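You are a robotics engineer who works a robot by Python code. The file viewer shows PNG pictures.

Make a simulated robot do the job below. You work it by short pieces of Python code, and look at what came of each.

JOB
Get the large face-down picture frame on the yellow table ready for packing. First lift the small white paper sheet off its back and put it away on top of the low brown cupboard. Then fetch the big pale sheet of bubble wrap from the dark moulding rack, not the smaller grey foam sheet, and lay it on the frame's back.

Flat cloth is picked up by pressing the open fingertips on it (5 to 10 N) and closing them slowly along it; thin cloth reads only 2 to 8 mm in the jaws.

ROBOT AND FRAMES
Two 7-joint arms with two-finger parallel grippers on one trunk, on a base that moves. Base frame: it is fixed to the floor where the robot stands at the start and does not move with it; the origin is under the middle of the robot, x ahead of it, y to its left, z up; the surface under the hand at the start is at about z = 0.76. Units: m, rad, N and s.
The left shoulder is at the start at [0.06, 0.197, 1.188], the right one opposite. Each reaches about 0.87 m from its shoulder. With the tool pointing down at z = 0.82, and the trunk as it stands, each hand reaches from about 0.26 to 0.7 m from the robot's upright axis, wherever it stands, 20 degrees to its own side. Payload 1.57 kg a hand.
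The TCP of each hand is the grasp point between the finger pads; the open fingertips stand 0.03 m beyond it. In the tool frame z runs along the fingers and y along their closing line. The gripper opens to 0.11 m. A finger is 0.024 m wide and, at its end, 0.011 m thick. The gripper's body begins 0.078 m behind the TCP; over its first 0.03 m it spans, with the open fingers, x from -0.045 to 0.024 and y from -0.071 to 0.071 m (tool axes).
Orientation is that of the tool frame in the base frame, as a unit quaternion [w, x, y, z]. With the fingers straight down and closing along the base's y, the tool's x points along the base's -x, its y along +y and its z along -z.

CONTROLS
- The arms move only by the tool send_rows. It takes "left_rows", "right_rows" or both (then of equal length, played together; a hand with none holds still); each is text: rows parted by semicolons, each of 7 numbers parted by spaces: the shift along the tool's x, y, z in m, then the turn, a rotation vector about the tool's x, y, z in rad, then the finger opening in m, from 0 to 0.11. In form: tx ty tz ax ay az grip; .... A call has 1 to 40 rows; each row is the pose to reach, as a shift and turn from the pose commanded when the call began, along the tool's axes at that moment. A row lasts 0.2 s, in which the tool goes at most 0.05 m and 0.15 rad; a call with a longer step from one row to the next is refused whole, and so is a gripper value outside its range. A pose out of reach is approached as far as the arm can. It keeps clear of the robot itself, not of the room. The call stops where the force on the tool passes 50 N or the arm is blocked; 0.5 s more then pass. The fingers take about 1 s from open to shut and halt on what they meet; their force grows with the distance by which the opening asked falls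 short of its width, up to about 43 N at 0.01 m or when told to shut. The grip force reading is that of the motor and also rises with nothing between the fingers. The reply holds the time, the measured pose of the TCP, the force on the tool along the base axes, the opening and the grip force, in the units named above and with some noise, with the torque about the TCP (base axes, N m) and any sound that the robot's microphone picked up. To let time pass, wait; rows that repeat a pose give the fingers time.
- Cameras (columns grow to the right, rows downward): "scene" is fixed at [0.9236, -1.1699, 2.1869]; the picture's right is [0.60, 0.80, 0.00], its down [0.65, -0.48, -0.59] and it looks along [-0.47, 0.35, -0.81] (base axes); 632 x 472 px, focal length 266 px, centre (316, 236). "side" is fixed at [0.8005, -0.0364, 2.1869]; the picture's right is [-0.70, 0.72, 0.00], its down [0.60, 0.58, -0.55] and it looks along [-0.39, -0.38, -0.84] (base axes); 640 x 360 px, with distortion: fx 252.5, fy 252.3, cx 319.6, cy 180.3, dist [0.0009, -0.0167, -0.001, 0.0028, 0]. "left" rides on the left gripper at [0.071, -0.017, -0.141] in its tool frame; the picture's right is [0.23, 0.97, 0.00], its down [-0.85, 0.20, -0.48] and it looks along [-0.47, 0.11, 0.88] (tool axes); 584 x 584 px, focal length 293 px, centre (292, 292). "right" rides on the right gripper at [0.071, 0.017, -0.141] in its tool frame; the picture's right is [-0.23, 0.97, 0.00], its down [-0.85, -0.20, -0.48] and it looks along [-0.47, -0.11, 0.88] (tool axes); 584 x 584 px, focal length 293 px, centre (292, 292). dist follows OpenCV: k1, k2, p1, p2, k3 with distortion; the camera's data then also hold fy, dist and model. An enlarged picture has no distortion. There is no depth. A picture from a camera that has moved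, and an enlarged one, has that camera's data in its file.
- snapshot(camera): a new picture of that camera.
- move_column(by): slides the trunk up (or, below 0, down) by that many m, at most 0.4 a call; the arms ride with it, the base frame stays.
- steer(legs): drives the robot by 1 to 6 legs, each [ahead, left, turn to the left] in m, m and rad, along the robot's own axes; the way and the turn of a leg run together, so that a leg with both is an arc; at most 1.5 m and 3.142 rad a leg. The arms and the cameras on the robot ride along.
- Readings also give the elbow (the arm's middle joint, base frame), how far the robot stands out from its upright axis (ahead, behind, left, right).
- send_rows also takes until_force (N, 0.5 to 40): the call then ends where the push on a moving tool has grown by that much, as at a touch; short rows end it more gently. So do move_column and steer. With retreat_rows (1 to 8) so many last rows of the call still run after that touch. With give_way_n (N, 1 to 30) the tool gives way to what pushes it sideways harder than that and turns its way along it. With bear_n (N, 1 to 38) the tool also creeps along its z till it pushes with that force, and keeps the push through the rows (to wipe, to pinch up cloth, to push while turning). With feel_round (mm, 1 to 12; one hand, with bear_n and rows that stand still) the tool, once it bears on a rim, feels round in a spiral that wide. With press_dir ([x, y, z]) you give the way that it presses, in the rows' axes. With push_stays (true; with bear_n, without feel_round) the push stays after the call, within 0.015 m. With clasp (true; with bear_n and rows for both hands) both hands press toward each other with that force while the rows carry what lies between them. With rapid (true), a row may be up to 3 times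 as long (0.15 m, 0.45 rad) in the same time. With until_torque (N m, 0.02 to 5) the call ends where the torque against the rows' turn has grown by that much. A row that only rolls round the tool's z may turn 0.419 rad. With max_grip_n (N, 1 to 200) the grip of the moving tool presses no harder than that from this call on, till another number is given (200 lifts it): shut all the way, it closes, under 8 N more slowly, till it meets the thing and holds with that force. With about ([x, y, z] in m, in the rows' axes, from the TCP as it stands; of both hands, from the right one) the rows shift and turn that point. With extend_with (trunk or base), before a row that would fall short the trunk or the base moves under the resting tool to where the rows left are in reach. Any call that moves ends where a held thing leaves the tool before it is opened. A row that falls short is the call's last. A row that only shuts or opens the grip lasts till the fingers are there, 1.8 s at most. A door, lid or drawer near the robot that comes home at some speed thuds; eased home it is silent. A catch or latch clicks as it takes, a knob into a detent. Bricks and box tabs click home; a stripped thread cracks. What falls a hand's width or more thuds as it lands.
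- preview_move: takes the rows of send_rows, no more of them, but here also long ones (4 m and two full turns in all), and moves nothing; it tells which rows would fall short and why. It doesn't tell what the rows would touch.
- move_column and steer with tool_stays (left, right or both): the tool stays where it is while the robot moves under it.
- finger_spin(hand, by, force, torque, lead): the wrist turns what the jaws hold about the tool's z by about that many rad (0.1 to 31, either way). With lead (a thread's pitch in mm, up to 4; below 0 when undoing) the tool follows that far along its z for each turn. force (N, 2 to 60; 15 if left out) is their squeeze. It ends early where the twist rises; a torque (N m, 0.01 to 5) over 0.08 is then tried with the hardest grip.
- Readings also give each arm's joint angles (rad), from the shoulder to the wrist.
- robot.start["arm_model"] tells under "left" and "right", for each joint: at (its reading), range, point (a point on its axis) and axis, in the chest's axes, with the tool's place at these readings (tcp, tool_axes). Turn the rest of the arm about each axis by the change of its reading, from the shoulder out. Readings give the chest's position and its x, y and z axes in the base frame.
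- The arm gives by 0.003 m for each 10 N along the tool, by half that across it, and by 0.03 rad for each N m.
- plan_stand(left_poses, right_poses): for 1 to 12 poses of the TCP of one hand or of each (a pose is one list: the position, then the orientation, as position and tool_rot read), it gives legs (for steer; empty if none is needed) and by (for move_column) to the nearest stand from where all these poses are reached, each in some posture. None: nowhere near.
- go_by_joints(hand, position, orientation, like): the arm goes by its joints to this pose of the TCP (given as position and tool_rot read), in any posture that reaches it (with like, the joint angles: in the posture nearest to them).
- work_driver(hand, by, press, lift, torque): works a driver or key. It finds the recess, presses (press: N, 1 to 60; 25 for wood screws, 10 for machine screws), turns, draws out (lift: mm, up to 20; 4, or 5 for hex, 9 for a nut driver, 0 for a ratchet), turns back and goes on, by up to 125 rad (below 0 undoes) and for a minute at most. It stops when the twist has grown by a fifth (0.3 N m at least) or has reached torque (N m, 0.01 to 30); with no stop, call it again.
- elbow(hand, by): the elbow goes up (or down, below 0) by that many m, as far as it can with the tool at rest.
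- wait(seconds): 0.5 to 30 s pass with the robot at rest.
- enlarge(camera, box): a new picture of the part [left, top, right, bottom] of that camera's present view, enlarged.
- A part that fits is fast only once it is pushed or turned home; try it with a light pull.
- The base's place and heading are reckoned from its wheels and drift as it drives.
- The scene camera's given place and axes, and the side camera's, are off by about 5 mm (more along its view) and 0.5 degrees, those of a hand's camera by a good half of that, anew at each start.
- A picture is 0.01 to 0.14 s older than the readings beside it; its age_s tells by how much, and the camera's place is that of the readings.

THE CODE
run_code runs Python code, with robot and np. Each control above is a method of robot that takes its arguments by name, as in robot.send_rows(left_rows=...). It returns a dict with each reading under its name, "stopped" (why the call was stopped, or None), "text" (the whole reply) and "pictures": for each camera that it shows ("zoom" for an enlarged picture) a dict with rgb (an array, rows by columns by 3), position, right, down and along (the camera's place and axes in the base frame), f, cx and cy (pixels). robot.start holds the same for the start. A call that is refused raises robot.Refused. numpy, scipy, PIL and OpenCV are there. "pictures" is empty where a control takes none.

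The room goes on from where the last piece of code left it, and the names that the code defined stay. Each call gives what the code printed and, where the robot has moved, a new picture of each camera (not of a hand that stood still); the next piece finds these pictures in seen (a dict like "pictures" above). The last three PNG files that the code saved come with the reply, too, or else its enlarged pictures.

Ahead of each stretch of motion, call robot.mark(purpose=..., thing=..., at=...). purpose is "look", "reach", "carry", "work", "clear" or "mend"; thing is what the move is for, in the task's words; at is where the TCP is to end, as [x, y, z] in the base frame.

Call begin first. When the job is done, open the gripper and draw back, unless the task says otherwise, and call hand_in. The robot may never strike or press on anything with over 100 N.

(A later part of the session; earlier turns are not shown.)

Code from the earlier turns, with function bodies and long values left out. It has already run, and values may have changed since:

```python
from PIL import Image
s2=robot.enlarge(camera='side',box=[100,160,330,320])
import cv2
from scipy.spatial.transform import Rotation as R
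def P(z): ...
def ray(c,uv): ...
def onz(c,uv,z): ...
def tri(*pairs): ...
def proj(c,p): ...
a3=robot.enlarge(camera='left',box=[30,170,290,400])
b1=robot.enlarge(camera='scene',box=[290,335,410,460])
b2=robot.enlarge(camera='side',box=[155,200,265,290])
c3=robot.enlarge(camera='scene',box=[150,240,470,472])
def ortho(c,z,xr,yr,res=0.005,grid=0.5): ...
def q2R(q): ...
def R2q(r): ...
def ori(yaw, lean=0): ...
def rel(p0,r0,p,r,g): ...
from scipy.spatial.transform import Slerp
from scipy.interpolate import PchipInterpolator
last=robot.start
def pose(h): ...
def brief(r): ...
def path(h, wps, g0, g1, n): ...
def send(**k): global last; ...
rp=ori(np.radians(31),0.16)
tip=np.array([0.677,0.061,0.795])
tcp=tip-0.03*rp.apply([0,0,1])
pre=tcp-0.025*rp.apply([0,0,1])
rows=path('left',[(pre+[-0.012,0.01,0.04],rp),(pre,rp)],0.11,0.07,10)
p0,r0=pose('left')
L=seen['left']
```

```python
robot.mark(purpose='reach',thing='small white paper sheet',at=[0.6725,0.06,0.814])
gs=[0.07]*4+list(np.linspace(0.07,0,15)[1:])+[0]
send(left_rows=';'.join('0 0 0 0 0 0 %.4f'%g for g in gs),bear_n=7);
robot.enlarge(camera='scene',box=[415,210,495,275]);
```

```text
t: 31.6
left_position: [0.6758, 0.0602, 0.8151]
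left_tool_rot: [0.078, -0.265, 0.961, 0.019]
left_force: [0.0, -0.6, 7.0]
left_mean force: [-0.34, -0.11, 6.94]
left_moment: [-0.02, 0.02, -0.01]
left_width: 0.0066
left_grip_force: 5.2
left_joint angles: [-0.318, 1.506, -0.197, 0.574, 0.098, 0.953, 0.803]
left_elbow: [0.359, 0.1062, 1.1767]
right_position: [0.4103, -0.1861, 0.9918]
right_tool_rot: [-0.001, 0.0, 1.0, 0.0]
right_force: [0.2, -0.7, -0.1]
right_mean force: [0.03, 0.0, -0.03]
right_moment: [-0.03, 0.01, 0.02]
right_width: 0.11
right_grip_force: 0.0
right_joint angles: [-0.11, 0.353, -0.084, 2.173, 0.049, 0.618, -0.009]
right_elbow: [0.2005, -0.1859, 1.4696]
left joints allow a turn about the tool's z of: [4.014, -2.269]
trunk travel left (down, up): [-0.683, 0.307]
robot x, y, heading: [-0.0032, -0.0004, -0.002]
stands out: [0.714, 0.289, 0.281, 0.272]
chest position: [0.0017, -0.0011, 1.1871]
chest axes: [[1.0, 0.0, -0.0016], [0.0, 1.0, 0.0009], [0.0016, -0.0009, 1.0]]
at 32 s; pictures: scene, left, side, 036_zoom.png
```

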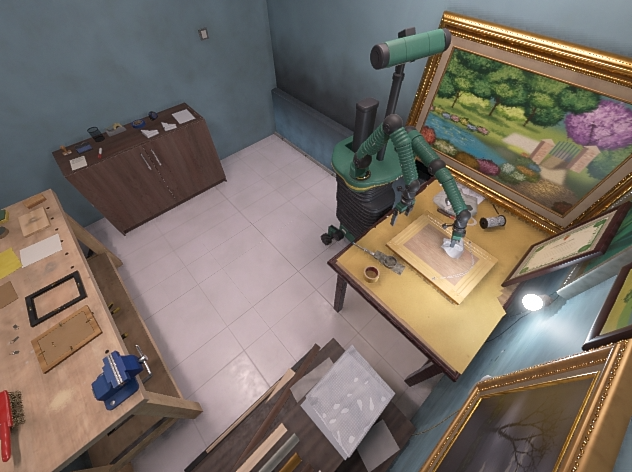

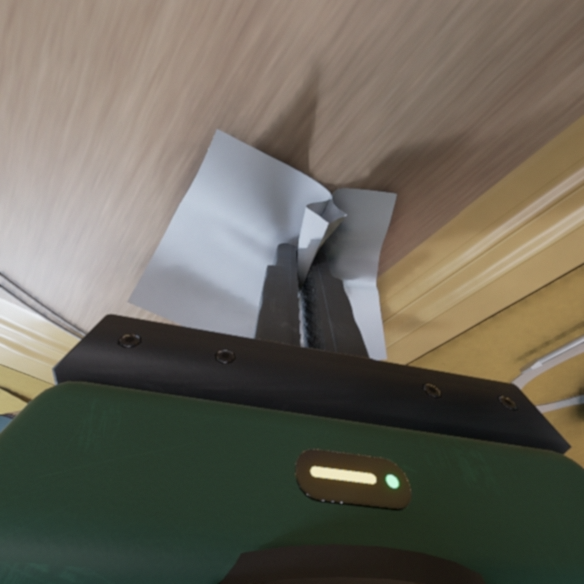

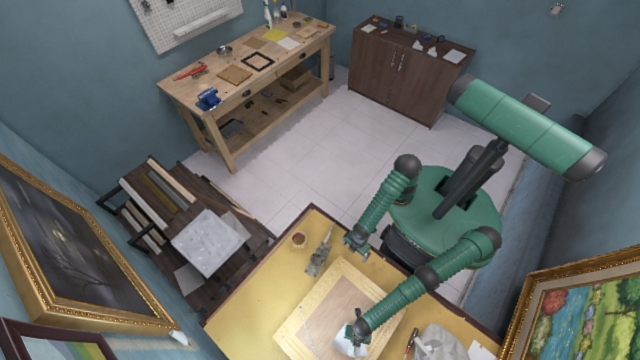

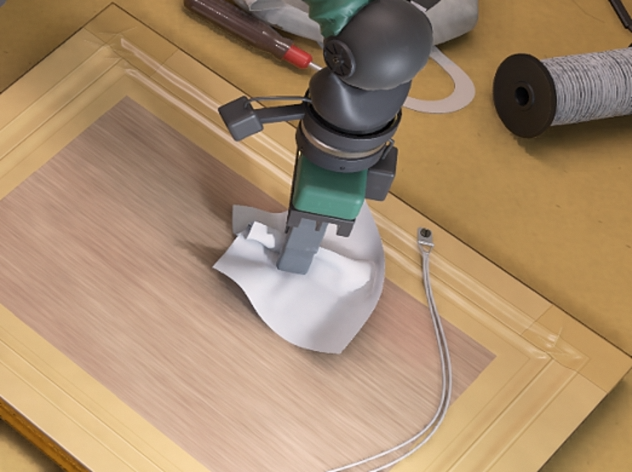

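```python
robot.mark(purpose='carry',thing='small white paper sheet',at=[0.65,0.06,0.90])
p0,r0=pose('left')
send(left_rows=path('left',[(p0+[-0.004,0,0.035],r0),([0.65,0.06,0.90],r0)],0,0,6));
robot.enlarge(camera='scene',box=[410,190,510,275]);
```

```text
t: 33.2
left_position: [0.6479, 0.0593, 0.8951]
left_tool_rot: [0.076, -0.265, 0.961, 0.021]
left_force: [0.7, 0.2, 0.4]
left_moment: [0.04, 0.0, 0.01]
left_width: 0.0017
left_grip_force: 38.8
left_joint angles: [-0.374, 1.162, -0.202, 1.014, 0.091, 0.864, 0.787]
left_elbow: [0.3424, 0.0946, 1.2785]
right_position: [0.4107, -0.186, 0.9916]
right_tool_rot: [-0.001, 0.0, 1.0, 0.0]
right_force: [-0.3, 0.4, -0.3]
right_moment: [0.01, -0.01, 0.02]
right_width: 0.11
right_grip_force: 0.1
right_joint angles: [-0.11, 0.351, -0.084, 2.175, 0.049, 0.618, -0.009]
right_elbow: [0.2018, -0.1818, 1.4656]
left joints allow a turn about the tool's z of: [4.189, -1.047]
trunk travel left (down, up): [-0.683, 0.307]
robot x, y, heading: [-0.0032, -0.0004, -0.002]
stands out: [0.687, 0.289, 0.283, 0.272]
chest position: [0.0033, -0.0001, 1.1877]
chest axes: [[1.0, 0.0, -0.0024], [0.0, 1.0, 0.0008], [0.0024, -0.0008, 1.0]]
at 33 s; pictures: scene, left, side, 039_zoom.png
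```

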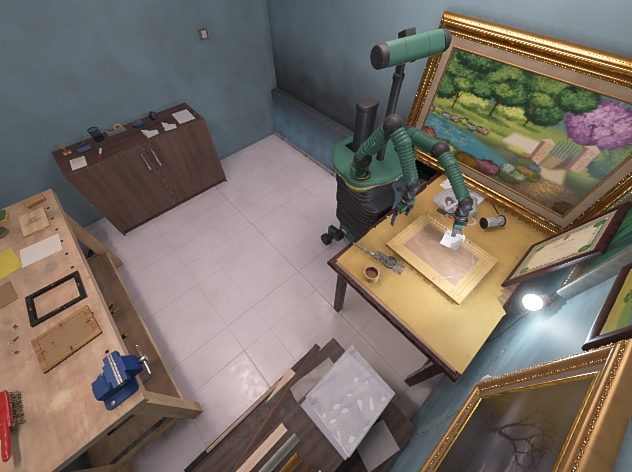

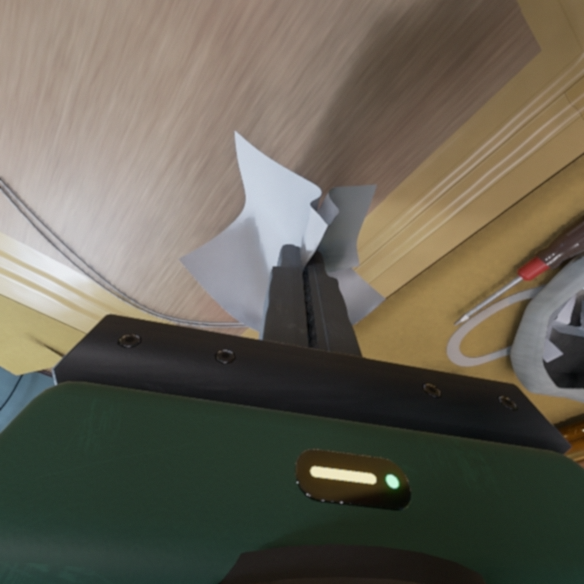

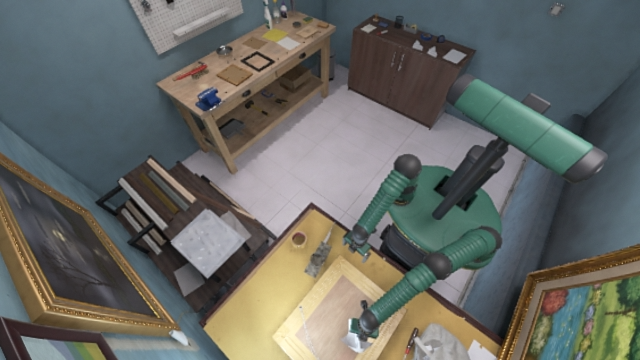

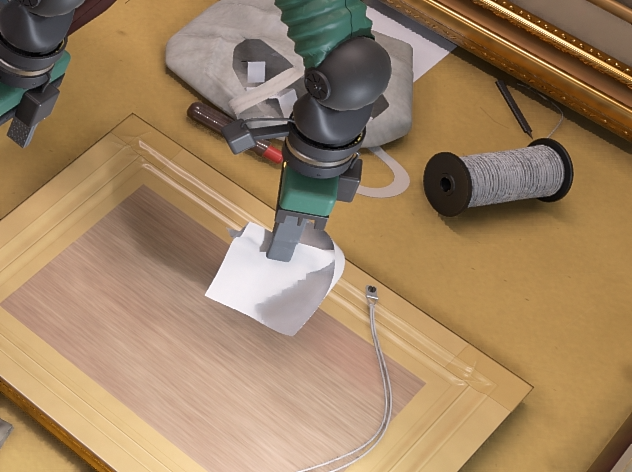

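```python
def base(): return np.array(last['robot x, y, heading'])
def W(x,y,z,b=None):
    b=base() if b is None else b
    c,s=np.cos(b[2]),np.sin(b[2]); return np.array([b[0]+c*x-s*y,b[1]+s*x+c*y,z])
def leg(a,b):
    th=(b[2]-a[2]+np.pi)%(2*np.pi)-np.pi
    c,s=np.cos(a[2]),np.sin(a[2]); d=np.array([[c,s],[-s,c]])@(np.array(b[:2])-np.array(a[:2]))
    if abs(th)>1e-4:
        V=np.array([[np.sin(th),-(1-np.cos(th))],[1-np.cos(th),np.sin(th)]])/th
        d=np.linalg.solve(V,d)
    return [float(d[0]),float(d[1]),float(th)]
def drive(legs,**k):
    global last
    print(legs); last=robot.steer(legs=legs,**k); print(last['text'])
robot.mark(purpose='carry',thing='small white paper sheet',at=[-1.70,-1.31,0.85])
send(left_rows=path('left',[([0.56,0.16,0.97],ori(0))],0,0,8))
drive([leg(base(),(-0.45,-0.3,-0.6))])
```

```text
t: 35.4
left_position: [0.5601, 0.1612, 0.9701]
left_tool_rot: [0.002, -0.003, 1.0, 0.003]
left_force: [0.0, 0.3, 0.0]
left_moment: [0.01, 0.02, 0.05]
left_width: 0.0017
left_grip_force: 38.5
left_joint angles: [-0.089, 0.757, -0.019, 1.52, 0.01, 0.857, 0.073]
left_elbow: [0.2985, 0.1778, 1.3884]
right_position: [0.411, -0.1855, 0.9915]
right_tool_rot: [-0.001, 0.0, 1.0, 0.0]
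right_force: [0.1, -0.6, -0.5]
right_moment: [0.01, -0.02, -0.05]
right_width: 0.11
right_grip_force: 0.0
right_joint angles: [-0.11, 0.353, -0.084, 2.173, 0.049, 0.618, -0.009]
right_elbow: [0.2018, -0.1818, 1.4656]
left joints allow a turn about the tool's z of: [3.665, -2.967]
trunk travel left (down, up): [-0.683, 0.307]
robot x, y, heading: [-0.0032, -0.0004, -0.002]
stands out: [0.605, 0.289, 0.27, 0.271]
chest position: [0.0037, 0.0003, 1.1873]
chest axes: [[1.0, 0.0, -0.0025], [0.0, 1.0, 0.0002], [0.0025, -0.0002, 1.0]]
[[-0.3429756624807772, -0.4248981510904773, -0.5979999999999999]]
t: 39.2
left_position: [0.1119, -0.4958, 0.97]
left_tool_rot: [0.003, 0.303, 0.953, 0.0]
left_force: [0.2, -0.2, -0.6]
left_moment: [-0.02, -0.03, 0.03]
left_width: 0.0017
left_grip_force: 39.0
left_joint angles: [-0.084, 0.757, -0.014, 1.52, 0.012, 0.857, 0.063]
left_elbow: [-0.0943, -0.3306, 1.3864]
right_position: [-0.2103, -0.6915, 0.9905]
right_tool_rot: [-0.001, 0.302, 0.953, 0.001]
right_force: [0.4, 0.9, -0.3]
right_moment: [0.01, 0.02, 0.03]
right_width: 0.11
right_grip_force: 0.0
right_joint angles: [-0.11, 0.353, -0.082, 2.173, 0.049, 0.618, -0.009]
right_elbow: [-0.3807, -0.5708, 1.469]
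trunk travel left (down, up): [-0.683, 0.307]
robot x, y, heading: [-0.4393, -0.3024, -0.618]
stands out: [0.605, 0.314, 0.308, 0.297]
chest position: [-0.4374, -0.3067, 1.1863]
chest axes: [[0.818, -0.5752, -0.0026], [0.5752, 0.818, 0.0002], [0.002, -0.0017, 1.0]]
at 39 s; pictures: scene, right, left, side
```

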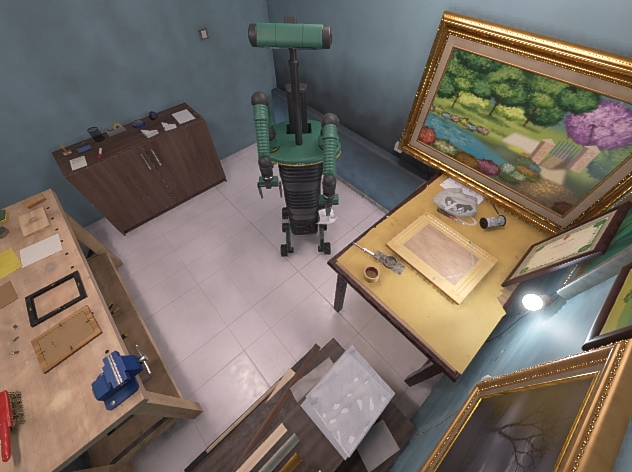

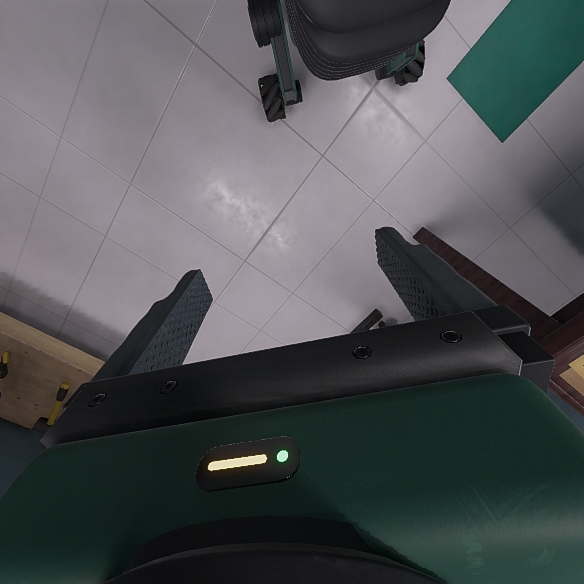

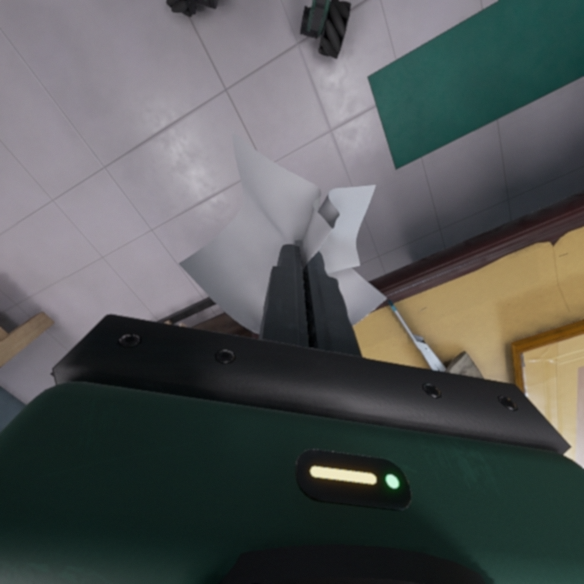

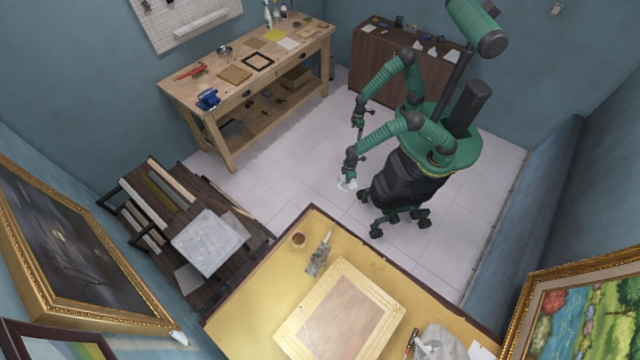

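```python
def sweep(a,legs,n=6):
    a=np.array(a,float); out=[]
    for l in legs:
        for i in range(n*10):
            h=a[2]+l[2]/(n*20); c,s=np.cos(h),np.sin(h)
            a=a+np.array([c*l[0]-s*l[1],s*l[0]+c*l[1],l[2]])/(n*10)
            if i%10==9: out.append(a.copy())
    return out
def toB(p,b=None):
    b=base() if b is None else b
    c,s=np.cos(b[2]),np.sin(b[2]); d=np.array(p[:2])-b[:2]; return np.array([c*d[0]+s*d[1],-s*d[0]+c*d[1],p[2]])
print('wheel fronts',toB(onz(seen['right'],(277,120),0.05)),toB(onz(seen['left'],(330,57),0.05)))
print('mat',onz(seen['left'],(368,77),0),onz(seen['left'],(396,169),0),tri((seen['left'],(368,77)),(seen['right'],(446,78))),tri((seen['left'],(396,169)),(seen['right'],(503,142))))
w=[base(),(-0.78,-0.8,-2.2),(-1.15,-1.098,-3.047)]
legs=[leg(w[i],w[i+1]) for i in range(len(w)-1)]
for a in sweep(base(),legs): print(a.round(2),W(0.6,0.16,0,a)[:2].round(2),W(0.28,-0.25,0,a)[:2].round(2),W(0.28,0.25,0,a)[:2].round(2))
```

```text
wheel fronts [ 0.29364226 -0.20632306  0.05      ] [0.28200836 0.2064488  0.05      ]
mat [-0.00573392 -0.19667529  0.        ] [ 2.86945347e-01 -1.73866413e-01  2.22044605e-16] (array([-0.0039, -0.2026,  0.015 ]), np.float64(0.0025)) (array([ 0.2792, -0.1866,  0.0402]), np.float64(0.0024))
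[-0.43 -0.41 -0.88] [ 0.07 -0.78] [-0.45 -0.79] [-0.06 -0.47]
[-0.46 -0.52 -1.15] [-0.06 -1.  ] [-0.57 -0.88] [-0.11 -0.67]
[-0.51 -0.62 -1.41] [-0.25 -1.19] [-0.71 -0.94] [-0.21 -0.86]
[-0.58 -0.71 -1.67] [-0.48 -1.32] [-0.86 -0.96] [-0.36 -1.01]
[-0.67 -0.77 -1.94] [-0.74 -1.38] [-1.01 -0.94] [-0.54 -1.12]
[-0.78 -0.8  -2.2 ] [-1.   -1.38] [-1.15 -0.88] [-0.74 -1.17]
[-0.82 -0.87 -2.34] [-1.12 -1.41] [-1.2 -0.9] [-0.84 -1.24]
[-0.87 -0.93 -2.48] [-1.25 -1.43] [-1.25 -0.91] [-0.94 -1.3 ]
[-0.93 -0.99 -2.62] [-1.38 -1.42] [-1.3  -0.91] [-1.05 -1.34]
[-1.   -1.04 -2.76] [-1.5 -1.4] [-1.35 -0.91] [-1.17 -1.37]
[-1.07 -1.07 -2.91] [-1.62 -1.37] [-1.4  -0.89] [-1.29 -1.38]
[-1.15 -1.1  -3.05] [-1.73 -1.31] [-1.45 -0.88] [-1.41 -1.37]
at 39 s; pictures: none, as the robot has not moved
```

```python
drive(legs)
f1=robot.enlarge(camera='scene',box=[50,70,210,190]); f2=robot.enlarge(camera='side',box=[330,0,490,90])
```

```text
[[0.4852606526422147, -0.4632257248471779, -1.5820000000000003], [0.483338896912242, 0.07796902712755835, -0.847]]
t: 46.1
left_position: [-1.7022, -1.2447, 0.9722]
left_tool_rot: [0.0, 1.0, 0.008, -0.004]
left_force: [-0.4, -0.7, 0.3]
left_moment: [0.03, 0.01, 0.04]
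left_width: 0.0017
left_grip_force: 38.8
left_joint angles: [-0.082, 0.754, -0.014, 1.525, 0.012, 0.855, 0.063]
left_elbow: [-1.4389, -1.2565, 1.3884]
right_position: [-1.558, -0.8948, 0.9909]
right_tool_rot: [0.0, 1.0, 0.01, 0.0]
right_force: [0.6, 0.6, 0.3]
right_moment: [-0.03, 0.02, -0.02]
right_width: 0.11
right_grip_force: 0.1
right_joint angles: [-0.11, 0.349, -0.084, 2.176, 0.049, 0.616, -0.009]
right_elbow: [-1.3499, -0.8914, 1.4651]
trunk travel left (down, up): [-0.683, 0.307]
robot x, y, heading: [-1.1444, -1.0742, -3.125]
stands out: [0.603, 0.324, 0.304, 0.307]
chest position: [-1.148, -1.0734, 1.1868]
chest axes: [[-0.9998, -0.0189, -0.0014], [0.0189, -0.9998, 0.0], [-0.0014, 0.0, 1.0]]
cut short: leg 1
at 46 s; pictures: scene, right, left, side, 045_zoom.png, 046_zoom.png
```

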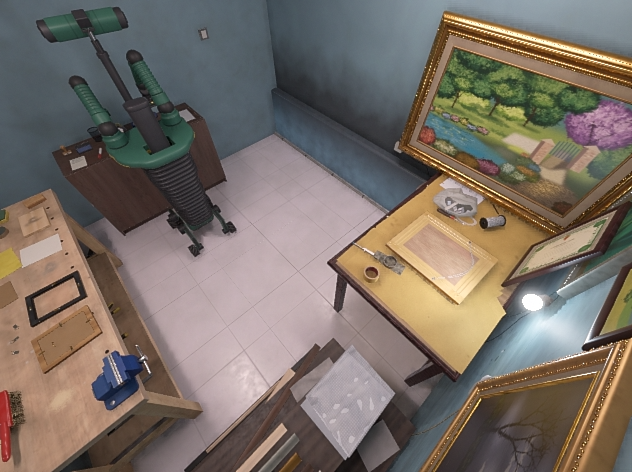

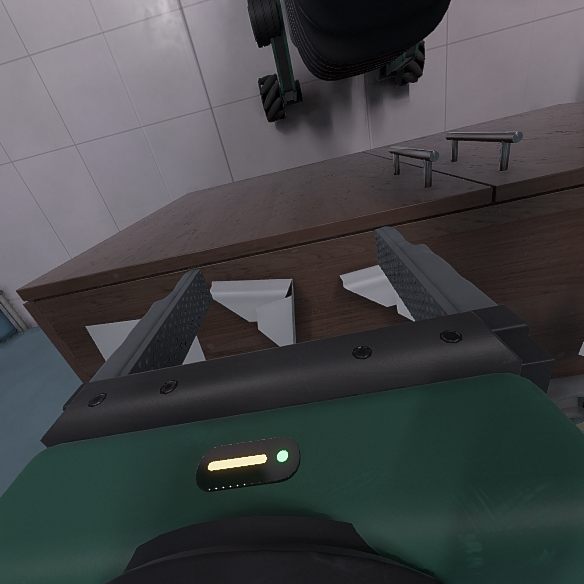

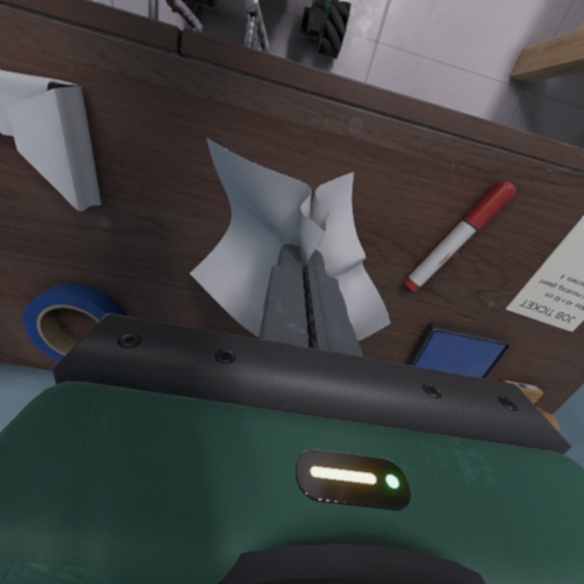

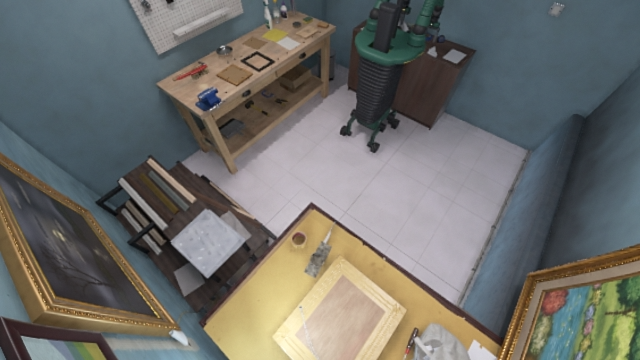

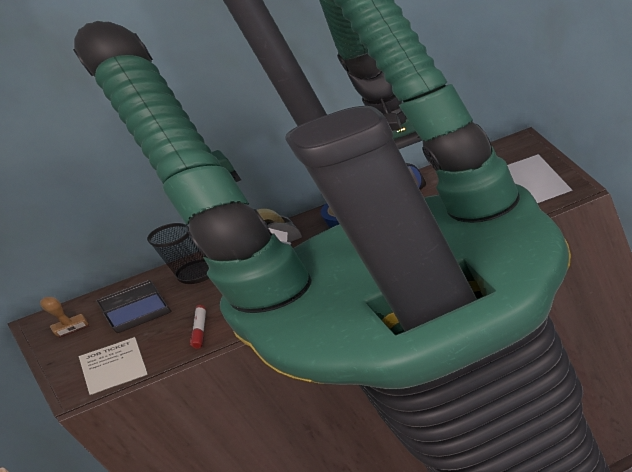

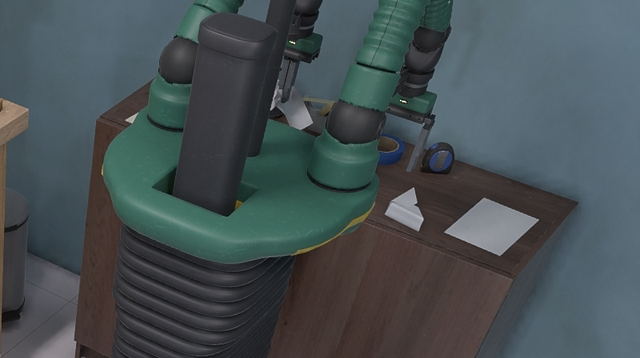

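```python
L=seen['left'];Rr=seen['right']
print('gap',tri((L,(180,54)),(Rr,(494,203))),tri((L,(181,29)),(Rr,(494,186))))
for z in (0.79,0.80):
  print(z)
  for n,u in dict(gap=(180,54),edgeR=(583,172),plane1=(82,85),plane2=(101,205),pen1=(410,287),pen2=(508,187),pad=(431,324),ticket=(506,309),tape=(120,305)).items(): print(n,onz(L,u,z).round(3))
print([onz(L,u,0.91).round(3) for u in [(207,138),(191,272),(353,173),(390,322)]])
```

```text
gap (array([-1.6014, -1.1185,  0.796 ]), np.float64(0.0015)) (array([-1.5838, -1.1178,  0.7935]), np.float64(0.0008))
0.79
gap [-1.599 -1.117  0.79 ]
edgeR [-1.595 -1.521  0.79 ]
plane1 [-1.643 -1.033  0.79 ]
plane2 [-1.75  -1.043  0.79 ]
pen1 [-1.761 -1.408  0.79 ]
pen2 [-1.627 -1.456  0.79 ]
pad [-1.805 -1.459  0.79 ]
ticket [-1.76  -1.542  0.79 ]
tape [-1.876 -1.059  0.79 ]
0.8
gap [-1.6   -1.121  0.8  ]
edgeR [-1.596 -1.512  0.8  ]
plane1 [-1.643 -1.039  0.8  ]
plane2 [-1.746 -1.049  0.8  ]
pen1 [-1.757 -1.402  0.8  ]
pen2 [-1.627 -1.449  0.8  ]
pad [-1.8   -1.452  0.8  ]
ticket [-1.756 -1.532  0.8  ]
tape [-1.868 -1.064  0.8  ]
[array([-1.648, -1.176,  0.91 ]), array([-1.741, -1.174,  0.91 ]), array([-1.645, -1.269,  0.91 ]), array([-1.746, -1.338,  0.91 ])]
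at 46 s; pictures: none, as the robot has not moved
```

```python
p0,r0=pose('left')
robot.mark(purpose='carry',thing='small white paper sheet',at=[-1.705,-1.24,0.842])
send(left_rows=path('left',[([-1.705,-1.24,0.842],r0)],0,0,9));
robot.enlarge(camera='side',box=[370,5,440,55]);
```

```text
t: 48.7
left_position: [-1.7048, -1.2407, 0.8399]
left_tool_rot: [-0.001, 1.0, 0.01, -0.003]
left_force: [0.2, 0.3, 1.0]
left_moment: [-0.01, 0.02, 0.01]
left_width: 0.0017
left_grip_force: 38.6
left_joint angles: [-0.091, 1.049, -0.01, 1.452, 0.016, 0.634, 0.072]
left_elbow: [-1.4863, -1.2493, 1.3078]
right_position: [-1.5602, -0.8967, 0.9906]
right_tool_rot: [0.0, 1.0, 0.01, 0.001]
right_force: [0.8, -0.7, -0.2]
right_moment: [0.02, -0.02, -0.02]
right_width: 0.11
right_grip_force: 0.1
right_joint angles: [-0.11, 0.353, -0.084, 2.175, 0.049, 0.618, -0.009]
right_elbow: [-1.3499, -0.8914, 1.4651]
left joints allow a turn about the tool's z of: [3.665, -2.793]
trunk travel left (down, up): [-0.683, 0.307]
robot x, y, heading: [-1.144, -1.0742, -3.125]
stands out: [0.607, 0.324, 0.304, 0.307]
chest position: [-1.1476, -1.0723, 1.1875]
chest axes: [[-0.9998, -0.0194, -0.0024], [0.0194, -0.9998, 0.0001], [-0.0024, 0.0, 1.0]]
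at 49 s; pictures: scene, left, side, 049_zoom.png
```

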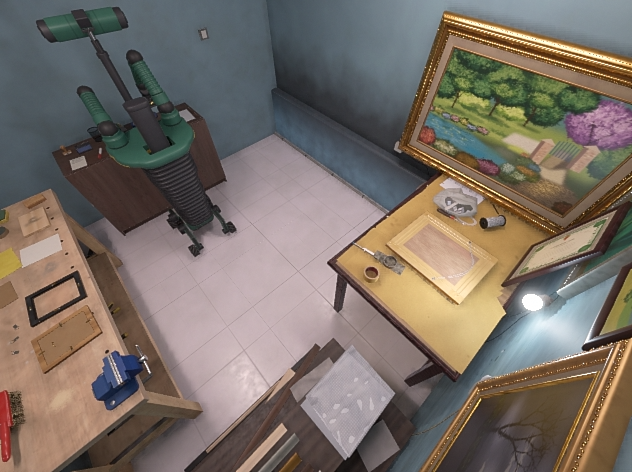

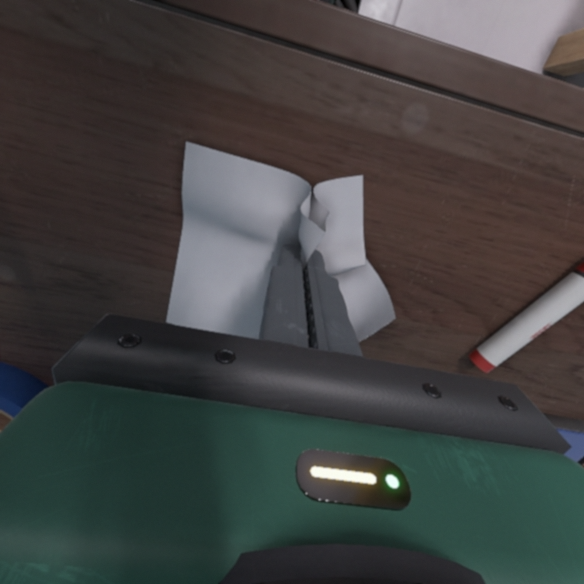

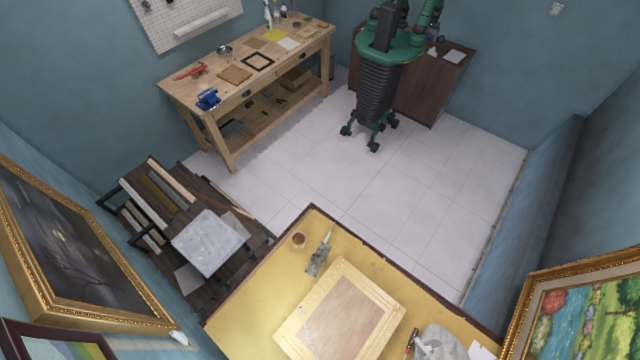

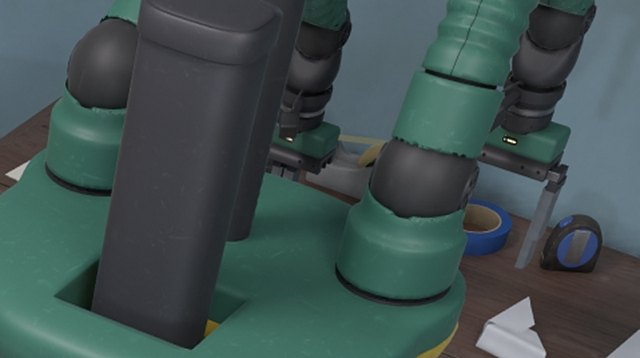

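```python
robot.mark(purpose='clear',thing='small white paper sheet',at=W(0.45,0.16,0.99).tolist())
send(left_rows='0 0 0.004 0 0 0 0.02;0 0 0.004 0 0 0 0.08');
```

```text
t: 49.8
left_position: [-1.7052, -1.239, 0.8354]
left_tool_rot: [0.002, 1.0, 0.01, -0.001]
left_force: [-0.3, 0.2, -1.3]
left_moment: [0.0, -0.02, -0.01]
left_width: 0.0803
left_grip_force: 0.1
left_joint angles: [-0.093, 1.061, -0.012, 1.443, 0.016, 0.632, 0.075]
left_elbow: [-1.4916, -1.2506, 1.3112]
right_position: [-1.5603, -0.8967, 0.9906]
right_tool_rot: [0.0, 1.0, 0.01, 0.001]
right_force: [-0.6, -0.2, -1.1]
right_moment: [-0.02, 0.02, 0.0]
right_width: 0.11
right_grip_force: 0.1
right_joint angles: [-0.11, 0.351, -0.084, 2.175, 0.049, 0.618, -0.009]
right_elbow: [-1.3499, -0.8914, 1.4651]
left joints allow a turn about the tool's z of: [3.665, -2.793]
trunk travel left (down, up): [-0.683, 0.307]
robot x, y, heading: [-1.144, -1.0742, -3.125]
stands out: [0.608, 0.324, 0.304, 0.307]
chest position: [-1.1478, -1.0723, 1.1875]
chest axes: [[-0.9998, -0.0194, -0.0026], [0.0194, -0.9998, 0.0001], [-0.0026, 0.0001, 1.0]]
at 50 s; pictures: scene, left, side
```

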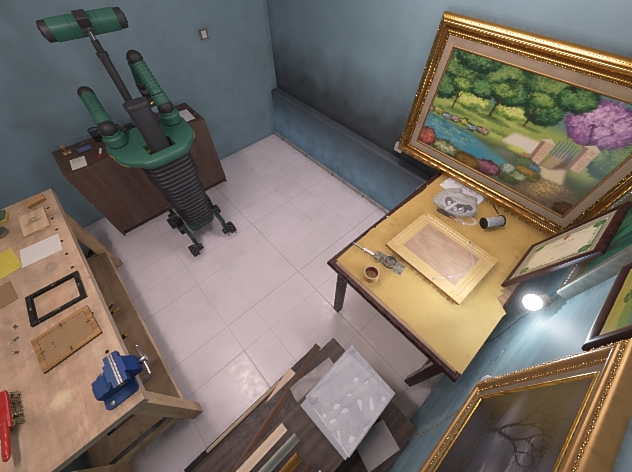

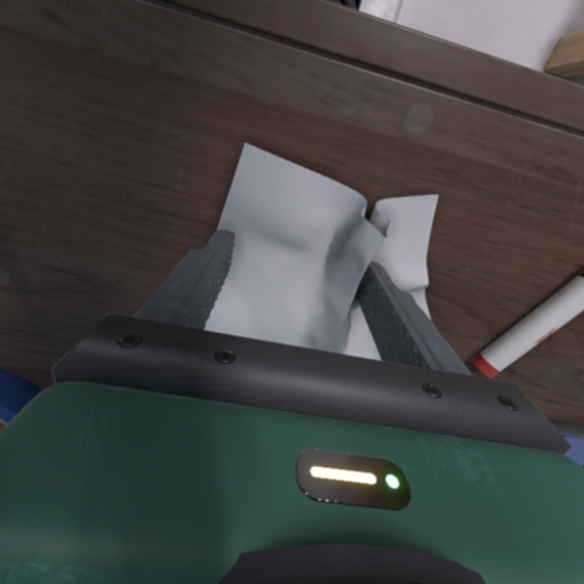

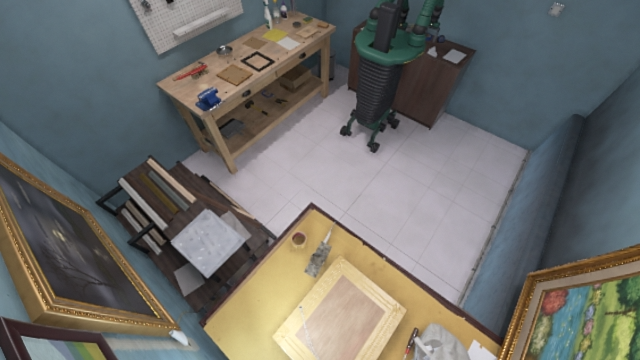

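```python
p0,r0=pose('left')
send(left_rows=path('left',[(p0+[0,-0.006,0.06],r0),(W(0.54,0.16,0.97),r0)],0.095,0.11,9));
```

```text
t: 52.1
left_position: [-1.681, -1.2434, 0.9716]
left_tool_rot: [0.0, 1.0, 0.01, -0.004]
left_force: [-0.4, 0.0, 0.1]
left_moment: [0.01, 0.02, -0.02]
left_width: 0.1093
left_grip_force: 0.1
left_joint angles: [-0.087, 0.698, -0.014, 1.635, 0.01, 0.798, 0.07]
left_elbow: [-1.4267, -1.2576, 1.4023]
right_position: [-1.5602, -0.8967, 0.9906]
right_tool_rot: [0.0, 1.0, 0.01, 0.001]
right_force: [-0.4, -1.0, 0.6]
right_moment: [0.0, 0.0, -0.02]
right_width: 0.11
right_grip_force: 0.1
right_joint angles: [-0.11, 0.353, -0.084, 2.173, 0.049, 0.618, -0.009]
right_elbow: [-1.3498, -0.8932, 1.465]
left joints allow a turn about the tool's z of: [3.84, -2.793]
trunk travel left (down, up): [-0.683, 0.307]
robot x, y, heading: [-1.144, -1.0742, -3.125]
stands out: [0.583, 0.324, 0.304, 0.307]
chest position: [-1.1475, -1.0723, 1.1875]
chest axes: [[-0.9998, -0.0194, -0.0023], [0.0194, -0.9998, 0.0001], [-0.0023, 0.0001, 1.0]]
at 52 s; pictures: scene, left, side
```

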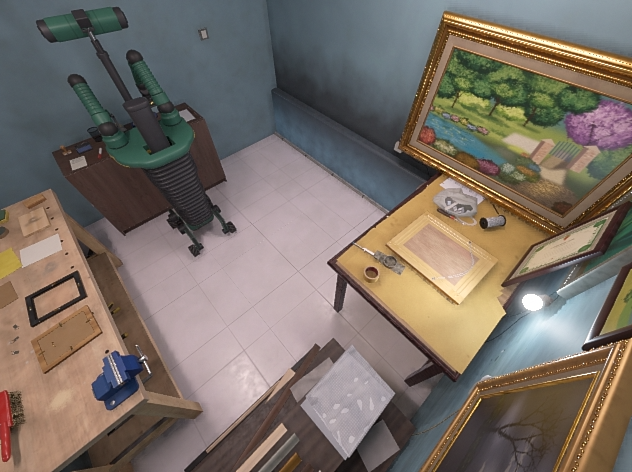

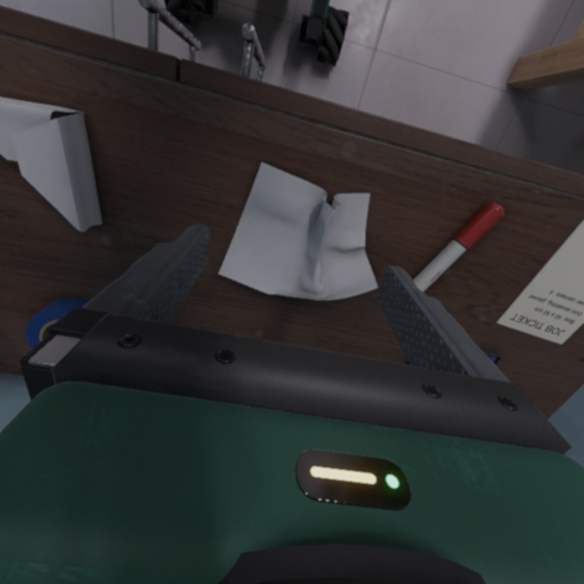

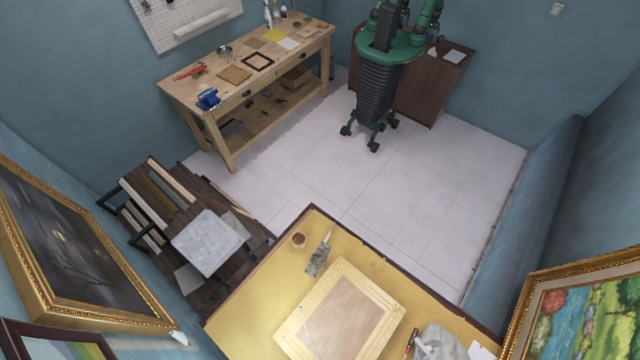

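```python
print('wrap',[tri((b1,a),(b2,b)) for a,b in [((324,36),(466,157)),((487,220),(312,310)),((313,463),(166,174)),((148,232),(321,39))]])
print('board',[tri((b1,a),(b2,b)) for a,b in [((129,266),(307,35))]])
print('shelf corner',tri((b1,(253,10)),(b2,(555,147))))
print('moulding',tri((b1,(187,32)),(b2,(529,92))),tri((b1,(88,126)),(b2,(501,66))))
print('foam',tri((b1,(238,85)),(b2,(486,140))),tri((b1,(90,203)),(b2,(399,41))))
print('other',tri((b1,(441,319)),(b2,(301,328))))
print('bar',onz(b2,(586,146),0.03),onz(c3,(68,468),0.03),onz(c3,(300,247),0.03))
print('table corner',tri((c3,(349,58)),(s2,(538,92))))
tb=np.array([-1.123,-1.113,-3.041])
w=[tb,(-0.75,-1.0,-2.05),(-0.38,-1.0,-0.9),(-0.03,-1.04,0.1)]
legs=[leg(w[i],w[i+1]) for i in range(len(w)-1)]
for a in sweep(tb,legs,4): print(a.round(2),W(0.58,0.16,0,a)[:2].round(2),W(0.45,-0.2,0,a)[:2].round(2),W(0.3,-0.25,0,a)[:2].round(2),W(0.3,0.25,0,a)[:2].round(2))
```

```text
wrap [(array([ 0.729 , -0.7755,  0.6111]), np.float64(0.006)), (array([ 1.04  , -0.753 ,  0.5995]), np.float64(0.0075)), (array([ 1.092 , -1.1112,  0.5987]), np.float64(0.0074)), (array([ 0.7777, -1.1326,  0.6132]), np.float64(0.0059))]
board [(array([ 0.7913, -1.1754,  0.5876]), np.float64(0.0068))]
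shelf corner (array([ 0.589 , -0.785 ,  0.3644]), np.float64(0.0091))
moulding (array([ 0.5537, -0.9023,  0.3803]), np.float64(0.008)) (array([ 0.5267, -1.113 ,  0.1382]), np.float64(0.0105))
foam (array([ 0.6725, -0.8843,  0.3788]), np.float64(0.0078)) (array([ 0.6682, -1.1776,  0.3805]), np.float64(0.0084))
other (array([ 1.1039, -0.8424,  0.3742]), np.float64(0.0091))
bar [ 0.48871    -0.87556923  0.03      ] [ 0.60476673 -1.93565109  0.03      ] [ 0.51314065 -0.99661111  0.03      ]
table corner (array([ 0.2854, -0.6143,  0.7501]), np.float64(0.0034))
[-1.02 -1.12 -2.79] [-1.51 -1.47] [-1.51 -1.09] [-1.39 -0.99] [-1.22 -1.46]
[-0.92 -1.1  -2.55] [-1.31 -1.56] [-1.41 -1.19] [-1.31 -1.07] [-1.03 -1.48]
[-0.83 -1.06 -2.3 ] [-1.1 -1.6] [-1.28 -1.27] [-1.22 -1.12] [-0.84 -1.45]
[-0.75 -1.   -2.05] [-0.88 -1.59] [-1.13 -1.31] [-1.11 -1.15] [-0.67 -1.38]
[-0.66 -1.04 -1.76] [-0.61 -1.64] [-0.94 -1.44] [-0.96 -1.29] [-0.47 -1.38]
[-0.56 -1.05 -1.47] [-0.35 -1.62] [-0.72 -1.52] [-0.79 -1.38] [-0.29 -1.33]
[-0.47 -1.04 -1.19] [-0.1  -1.52] [-0.49 -1.53] [-0.59 -1.41] [-0.12 -1.23]
[-0.38 -1.   -0.9 ] [ 0.11 -1.35] [-0.26 -1.48] [-0.39 -1.39] [ 0.   -1.08]
[-0.3  -1.04 -0.65] [ 0.26 -1.27] [-0.06 -1.47] [-0.21 -1.42] [ 0.09 -1.03]
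[-0.21 -1.06 -0.4 ] [ 0.39 -1.14] [ 0.13 -1.42] [-0.03 -1.41] [ 0.16 -0.95]
[-0.12 -1.06 -0.15] [ 0.48 -0.99] [ 0.3  -1.33] [ 0.14 -1.36] [ 0.22 -0.86]
[-0.03 -1.04  0.1 ] [ 0.53 -0.82] [ 0.44 -1.19] [ 0.29 -1.26] [ 0.24 -0.76]
at 52 s; pictures: none, as the robot has not moved
```

```python
g1=robot.enlarge(camera='scene',box=[50,40,250,270])
im=P(g1)['rgb'].copy()
for h in ('left','right'):
    e=np.array(last[h+'_elbow'])
    cv2.circle(im,tuple(proj(g1,e).astype(int)),3,(255,0,0),-1)
    cv2.circle(im,tuple(proj(g1,W(*toB(e),tb)).astype(int)),3,(255,255,0),-1)
for sy in (.197,-.197):
    cv2.circle(im,tuple(proj(g1,W(0.06,sy,1.188)).astype(int)),3,(255,0,0),-1)
    cv2.circle(im,tuple(proj(g1,W(0.06,sy,1.188,tb)).astype(int)),3,(255,255,0),-1)
Image.fromarray(im).save('chk.png')
```

```text
at 52 s; pictures: chk.png
```

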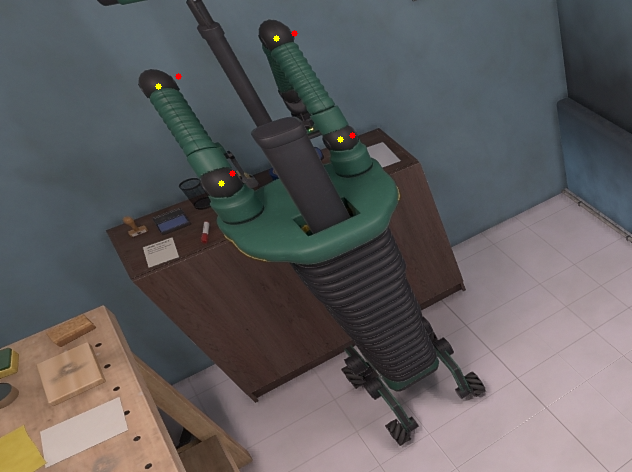

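```python
w=[tb,(-0.75,-0.95,-2.05),(-0.38,-0.96,-0.9),(-0.03,-1.04,0.1)]
legs=[leg(w[i],w[i+1]) for i in range(len(w)-1)]
robot.mark(purpose='reach',thing='big pale sheet of bubble wrap',at=[0.785,-0.82,0.63])
drive(legs)
```

```text
[[-0.41703807575716734, 0.07765784305765597, 0.9909999999999997], [0.047943139599377765, 0.38839840069347126, 1.1500000000000004], [0.36869626961775137, 0.06529850336100548, 1.0]]
t: 60.8
left_position: [0.4691, -0.8366, 0.9694]
left_tool_rot: [0.004, -0.059, 0.998, 0.0]
left_force: [-0.3, 0.4, 0.2]
left_moment: [0.0, 0.02, 0.02]
left_width: 0.1093
left_grip_force: 0.0
left_joint angles: [-0.087, 0.698, -0.014, 1.635, 0.01, 0.799, 0.068]
left_elbow: [0.215, -0.8513, 1.4001]
right_position: [0.3838, -1.1941, 0.9913]
right_tool_rot: [-0.001, -0.06, 0.998, 0.0]
right_force: [0.9, -0.3, -0.1]
right_moment: [0.02, -0.03, 0.02]
right_width: 0.11
right_grip_force: 0.0
right_joint angles: [-0.11, 0.353, -0.082, 2.173, 0.049, 0.618, -0.009]
right_elbow: [0.1728, -1.2179, 1.4665]
trunk travel left (down, up): [-0.683, 0.307]
robot x, y, heading: [-0.0476, -1.0596, 0.12]
stands out: [0.583, 0.319, 0.308, 0.3]
chest position: [-0.0438, -1.0598, 1.1877]
chest axes: [[0.993, 0.1183, -0.0028], [-0.1183, 0.993, 0.0], [0.0028, 0.0003, 1.0]]
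cut short: leg 2
at 61 s; pictures: scene, right, left, side
```

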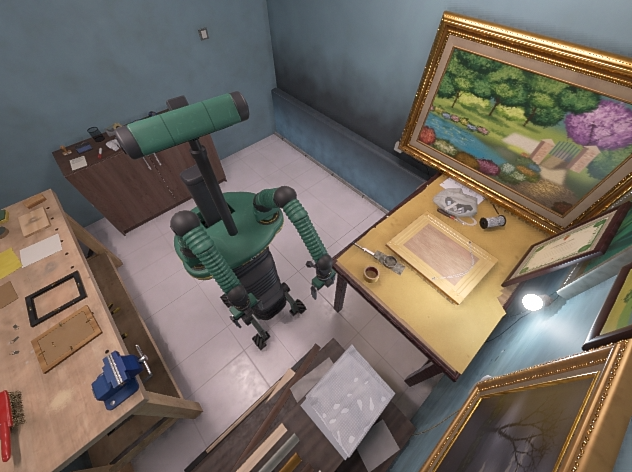

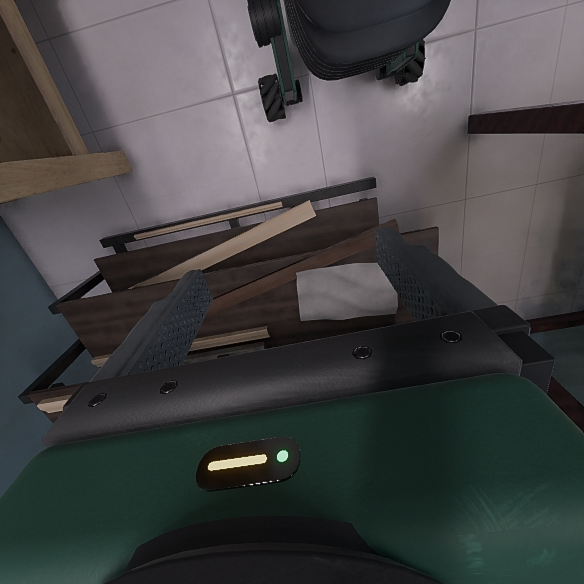

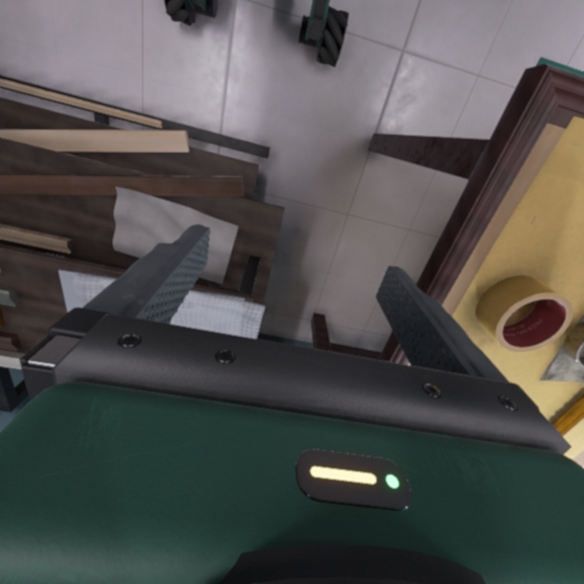

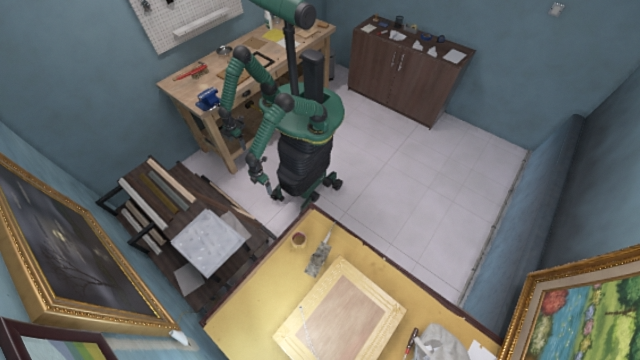

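```python
L=seen['left'];Rr=seen['right']; L0=L
for n,a,b in [('barend',(269,147),(375,177)),('moul',(188,131),(309,201)),('foam',(116,187),(296,272)),('foam2',(113,251),(300,320)),('shelf',(283,207),(438,227)),('brown',(242,176),(396,220)),('tleg',(373,134),(469,116))]:
    p,e=tri((L,a),(Rr,b)); print(n,p,e,toB(p).round(3))
print('bar',toB(onz(Rr,(100,237),0.04)),toB(onz(Rr,(375,177),0.04)))
for z in (0.58,0.6): print([ (onz(L,u,z).round(3),toB(onz(L,u,z)).round(3)) for u in [(265,305),(58,270)]])
print('table corner',onz(L,(527,68),0.75),toB(onz(L,(527,68),0.75)))
h1=robot.enlarge(camera='left',box=[40,170,300,370])
h2=robot.enlarge(camera='left',box=[170,250,290,360])
```

```text
barend [ 0.4718 -0.9158  0.0478] 0.0022 [0.533 0.081 0.048]
moul [ 0.5104 -1.1518  0.1197] 0.0046 [ 0.543 -0.158  0.12 ]
foam [ 0.6525 -1.2143  0.3797] 0.0004 [ 0.677 -0.237  0.38 ]
foam2 [ 0.8328 -1.2204  0.3578] 0.0029 [ 0.855 -0.265  0.358]
shelf [ 0.5682 -0.8253  0.3635] 0.0025 [0.639 0.159 0.364]
brown [ 0.532  -0.9405  0.3747] 0.004 [0.59  0.049 0.375]
tleg [ 0.3218 -0.6084  0.0189] 0.0026 [0.421 0.404 0.019]
bar [ 0.51163831 -0.9698014   0.04      ] [0.53634819 0.08154478 0.04      ]
[(array([ 0.724, -0.804,  0.58 ]), array([0.797, 0.161, 0.58 ])), (array([ 0.786, -1.215,  0.58 ]), array([ 0.809, -0.254,  0.58 ]))]
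[(array([ 0.712, -0.806,  0.6  ]), array([0.784, 0.161, 0.6  ])), (array([ 0.771, -1.202,  0.6  ]), array([ 0.796, -0.239,  0.6  ]))]
table corner [ 0.27009587 -0.66029185  0.75      ] [0.36321326 0.35840451 0.75      ]
at 61 s; pictures: 058_zoom.png, 059_zoom.png
```

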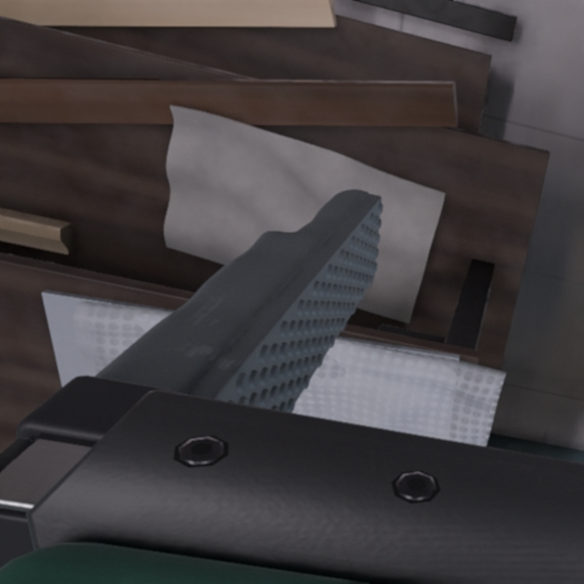

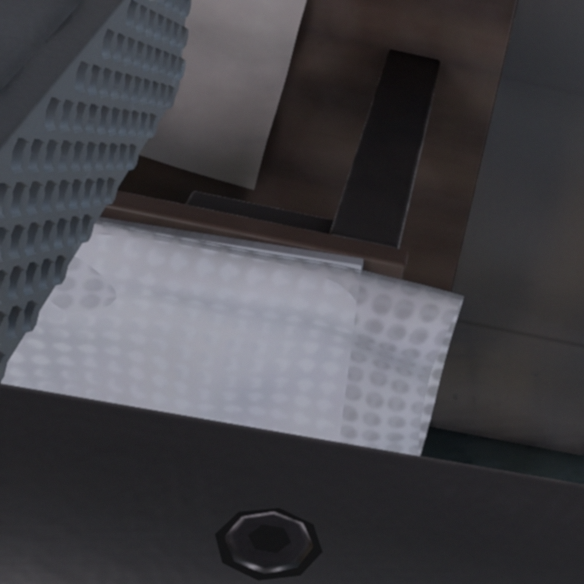

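```python
drive([[0.185,-0.022,0.0]])
L1=last['pictures'].get('left')
if not last['stopped']:
    last=robot.move_column(by=-0.22); print(last['text'])
```

```text
[[0.185, -0.022, 0.0]]
t: 62.8
left_position: [0.6587, -0.8364, 0.9695]
left_tool_rot: [0.003, -0.059, 0.998, 0.0]
left_force: [1.8, 0.6, -0.7]
left_moment: [-0.02, 0.0, 0.0]
left_width: 0.1093
left_grip_force: 0.1
left_joint angles: [-0.087, 0.698, -0.014, 1.635, 0.01, 0.799, 0.068]
left_elbow: [0.4066, -0.8506, 1.4046]
right_position: [0.5732, -1.1957, 0.99]
right_tool_rot: [-0.002, -0.059, 0.998, -0.001]
right_force: [0.4, 0.4, -0.2]
right_moment: [-0.01, 0.04, 0.01]
right_width: 0.11
right_grip_force: 0.0
right_joint angles: [-0.11, 0.353, -0.084, 2.173, 0.049, 0.618, -0.009]
right_elbow: [0.359, -1.2207, 1.4664]
trunk travel left (down, up): [-0.683, 0.307]
robot x, y, heading: [0.1398, -1.0626, 0.118]
stands out: [0.584, 0.323, 0.309, 0.3]
chest position: [0.1471, -1.0609, 1.1871]
chest axes: [[0.9931, 0.1173, -0.0039], [-0.1173, 0.9931, 0.0], [0.0039, 0.0004, 1.0]]
t: 66.0
left_position: [0.658, -0.8383, 0.7503]
left_tool_rot: [0.003, -0.059, 0.998, -0.001]
left_force: [0.2, -0.2, 0.0]
left_moment: [-0.02, 0.0, 0.02]
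left_width: 0.1093
left_grip_force: 0.1
left_joint angles: [-0.086, 0.698, -0.01, 1.632, 0.009, 0.801, 0.072]
left_elbow: [0.403, -0.8505, 1.1814]
right_position: [0.5715, -1.1955, 0.7706]
right_tool_rot: [-0.001, -0.059, 0.998, 0.0]
right_force: [0.2, 0.5, -0.7]
right_moment: [-0.01, 0.0, 0.0]
right_width: 0.11
right_grip_force: 0.1
right_joint angles: [-0.11, 0.353, -0.084, 2.171, 0.049, 0.618, -0.007]
right_elbow: [0.3624, -1.2212, 1.2473]
trunk travel left (down, up): [-0.463, 0.527]
robot x, y, heading: [0.1398, -1.0627, 0.118]
stands out: [0.583, 0.324, 0.309, 0.3]
chest position: [0.1451, -1.061, 0.9679]
chest axes: [[0.9931, 0.1173, -0.0024], [-0.1173, 0.9931, 0.0001], [0.0024, 0.0002, 1.0]]
at 66 s; pictures: scene, right, left, side
```

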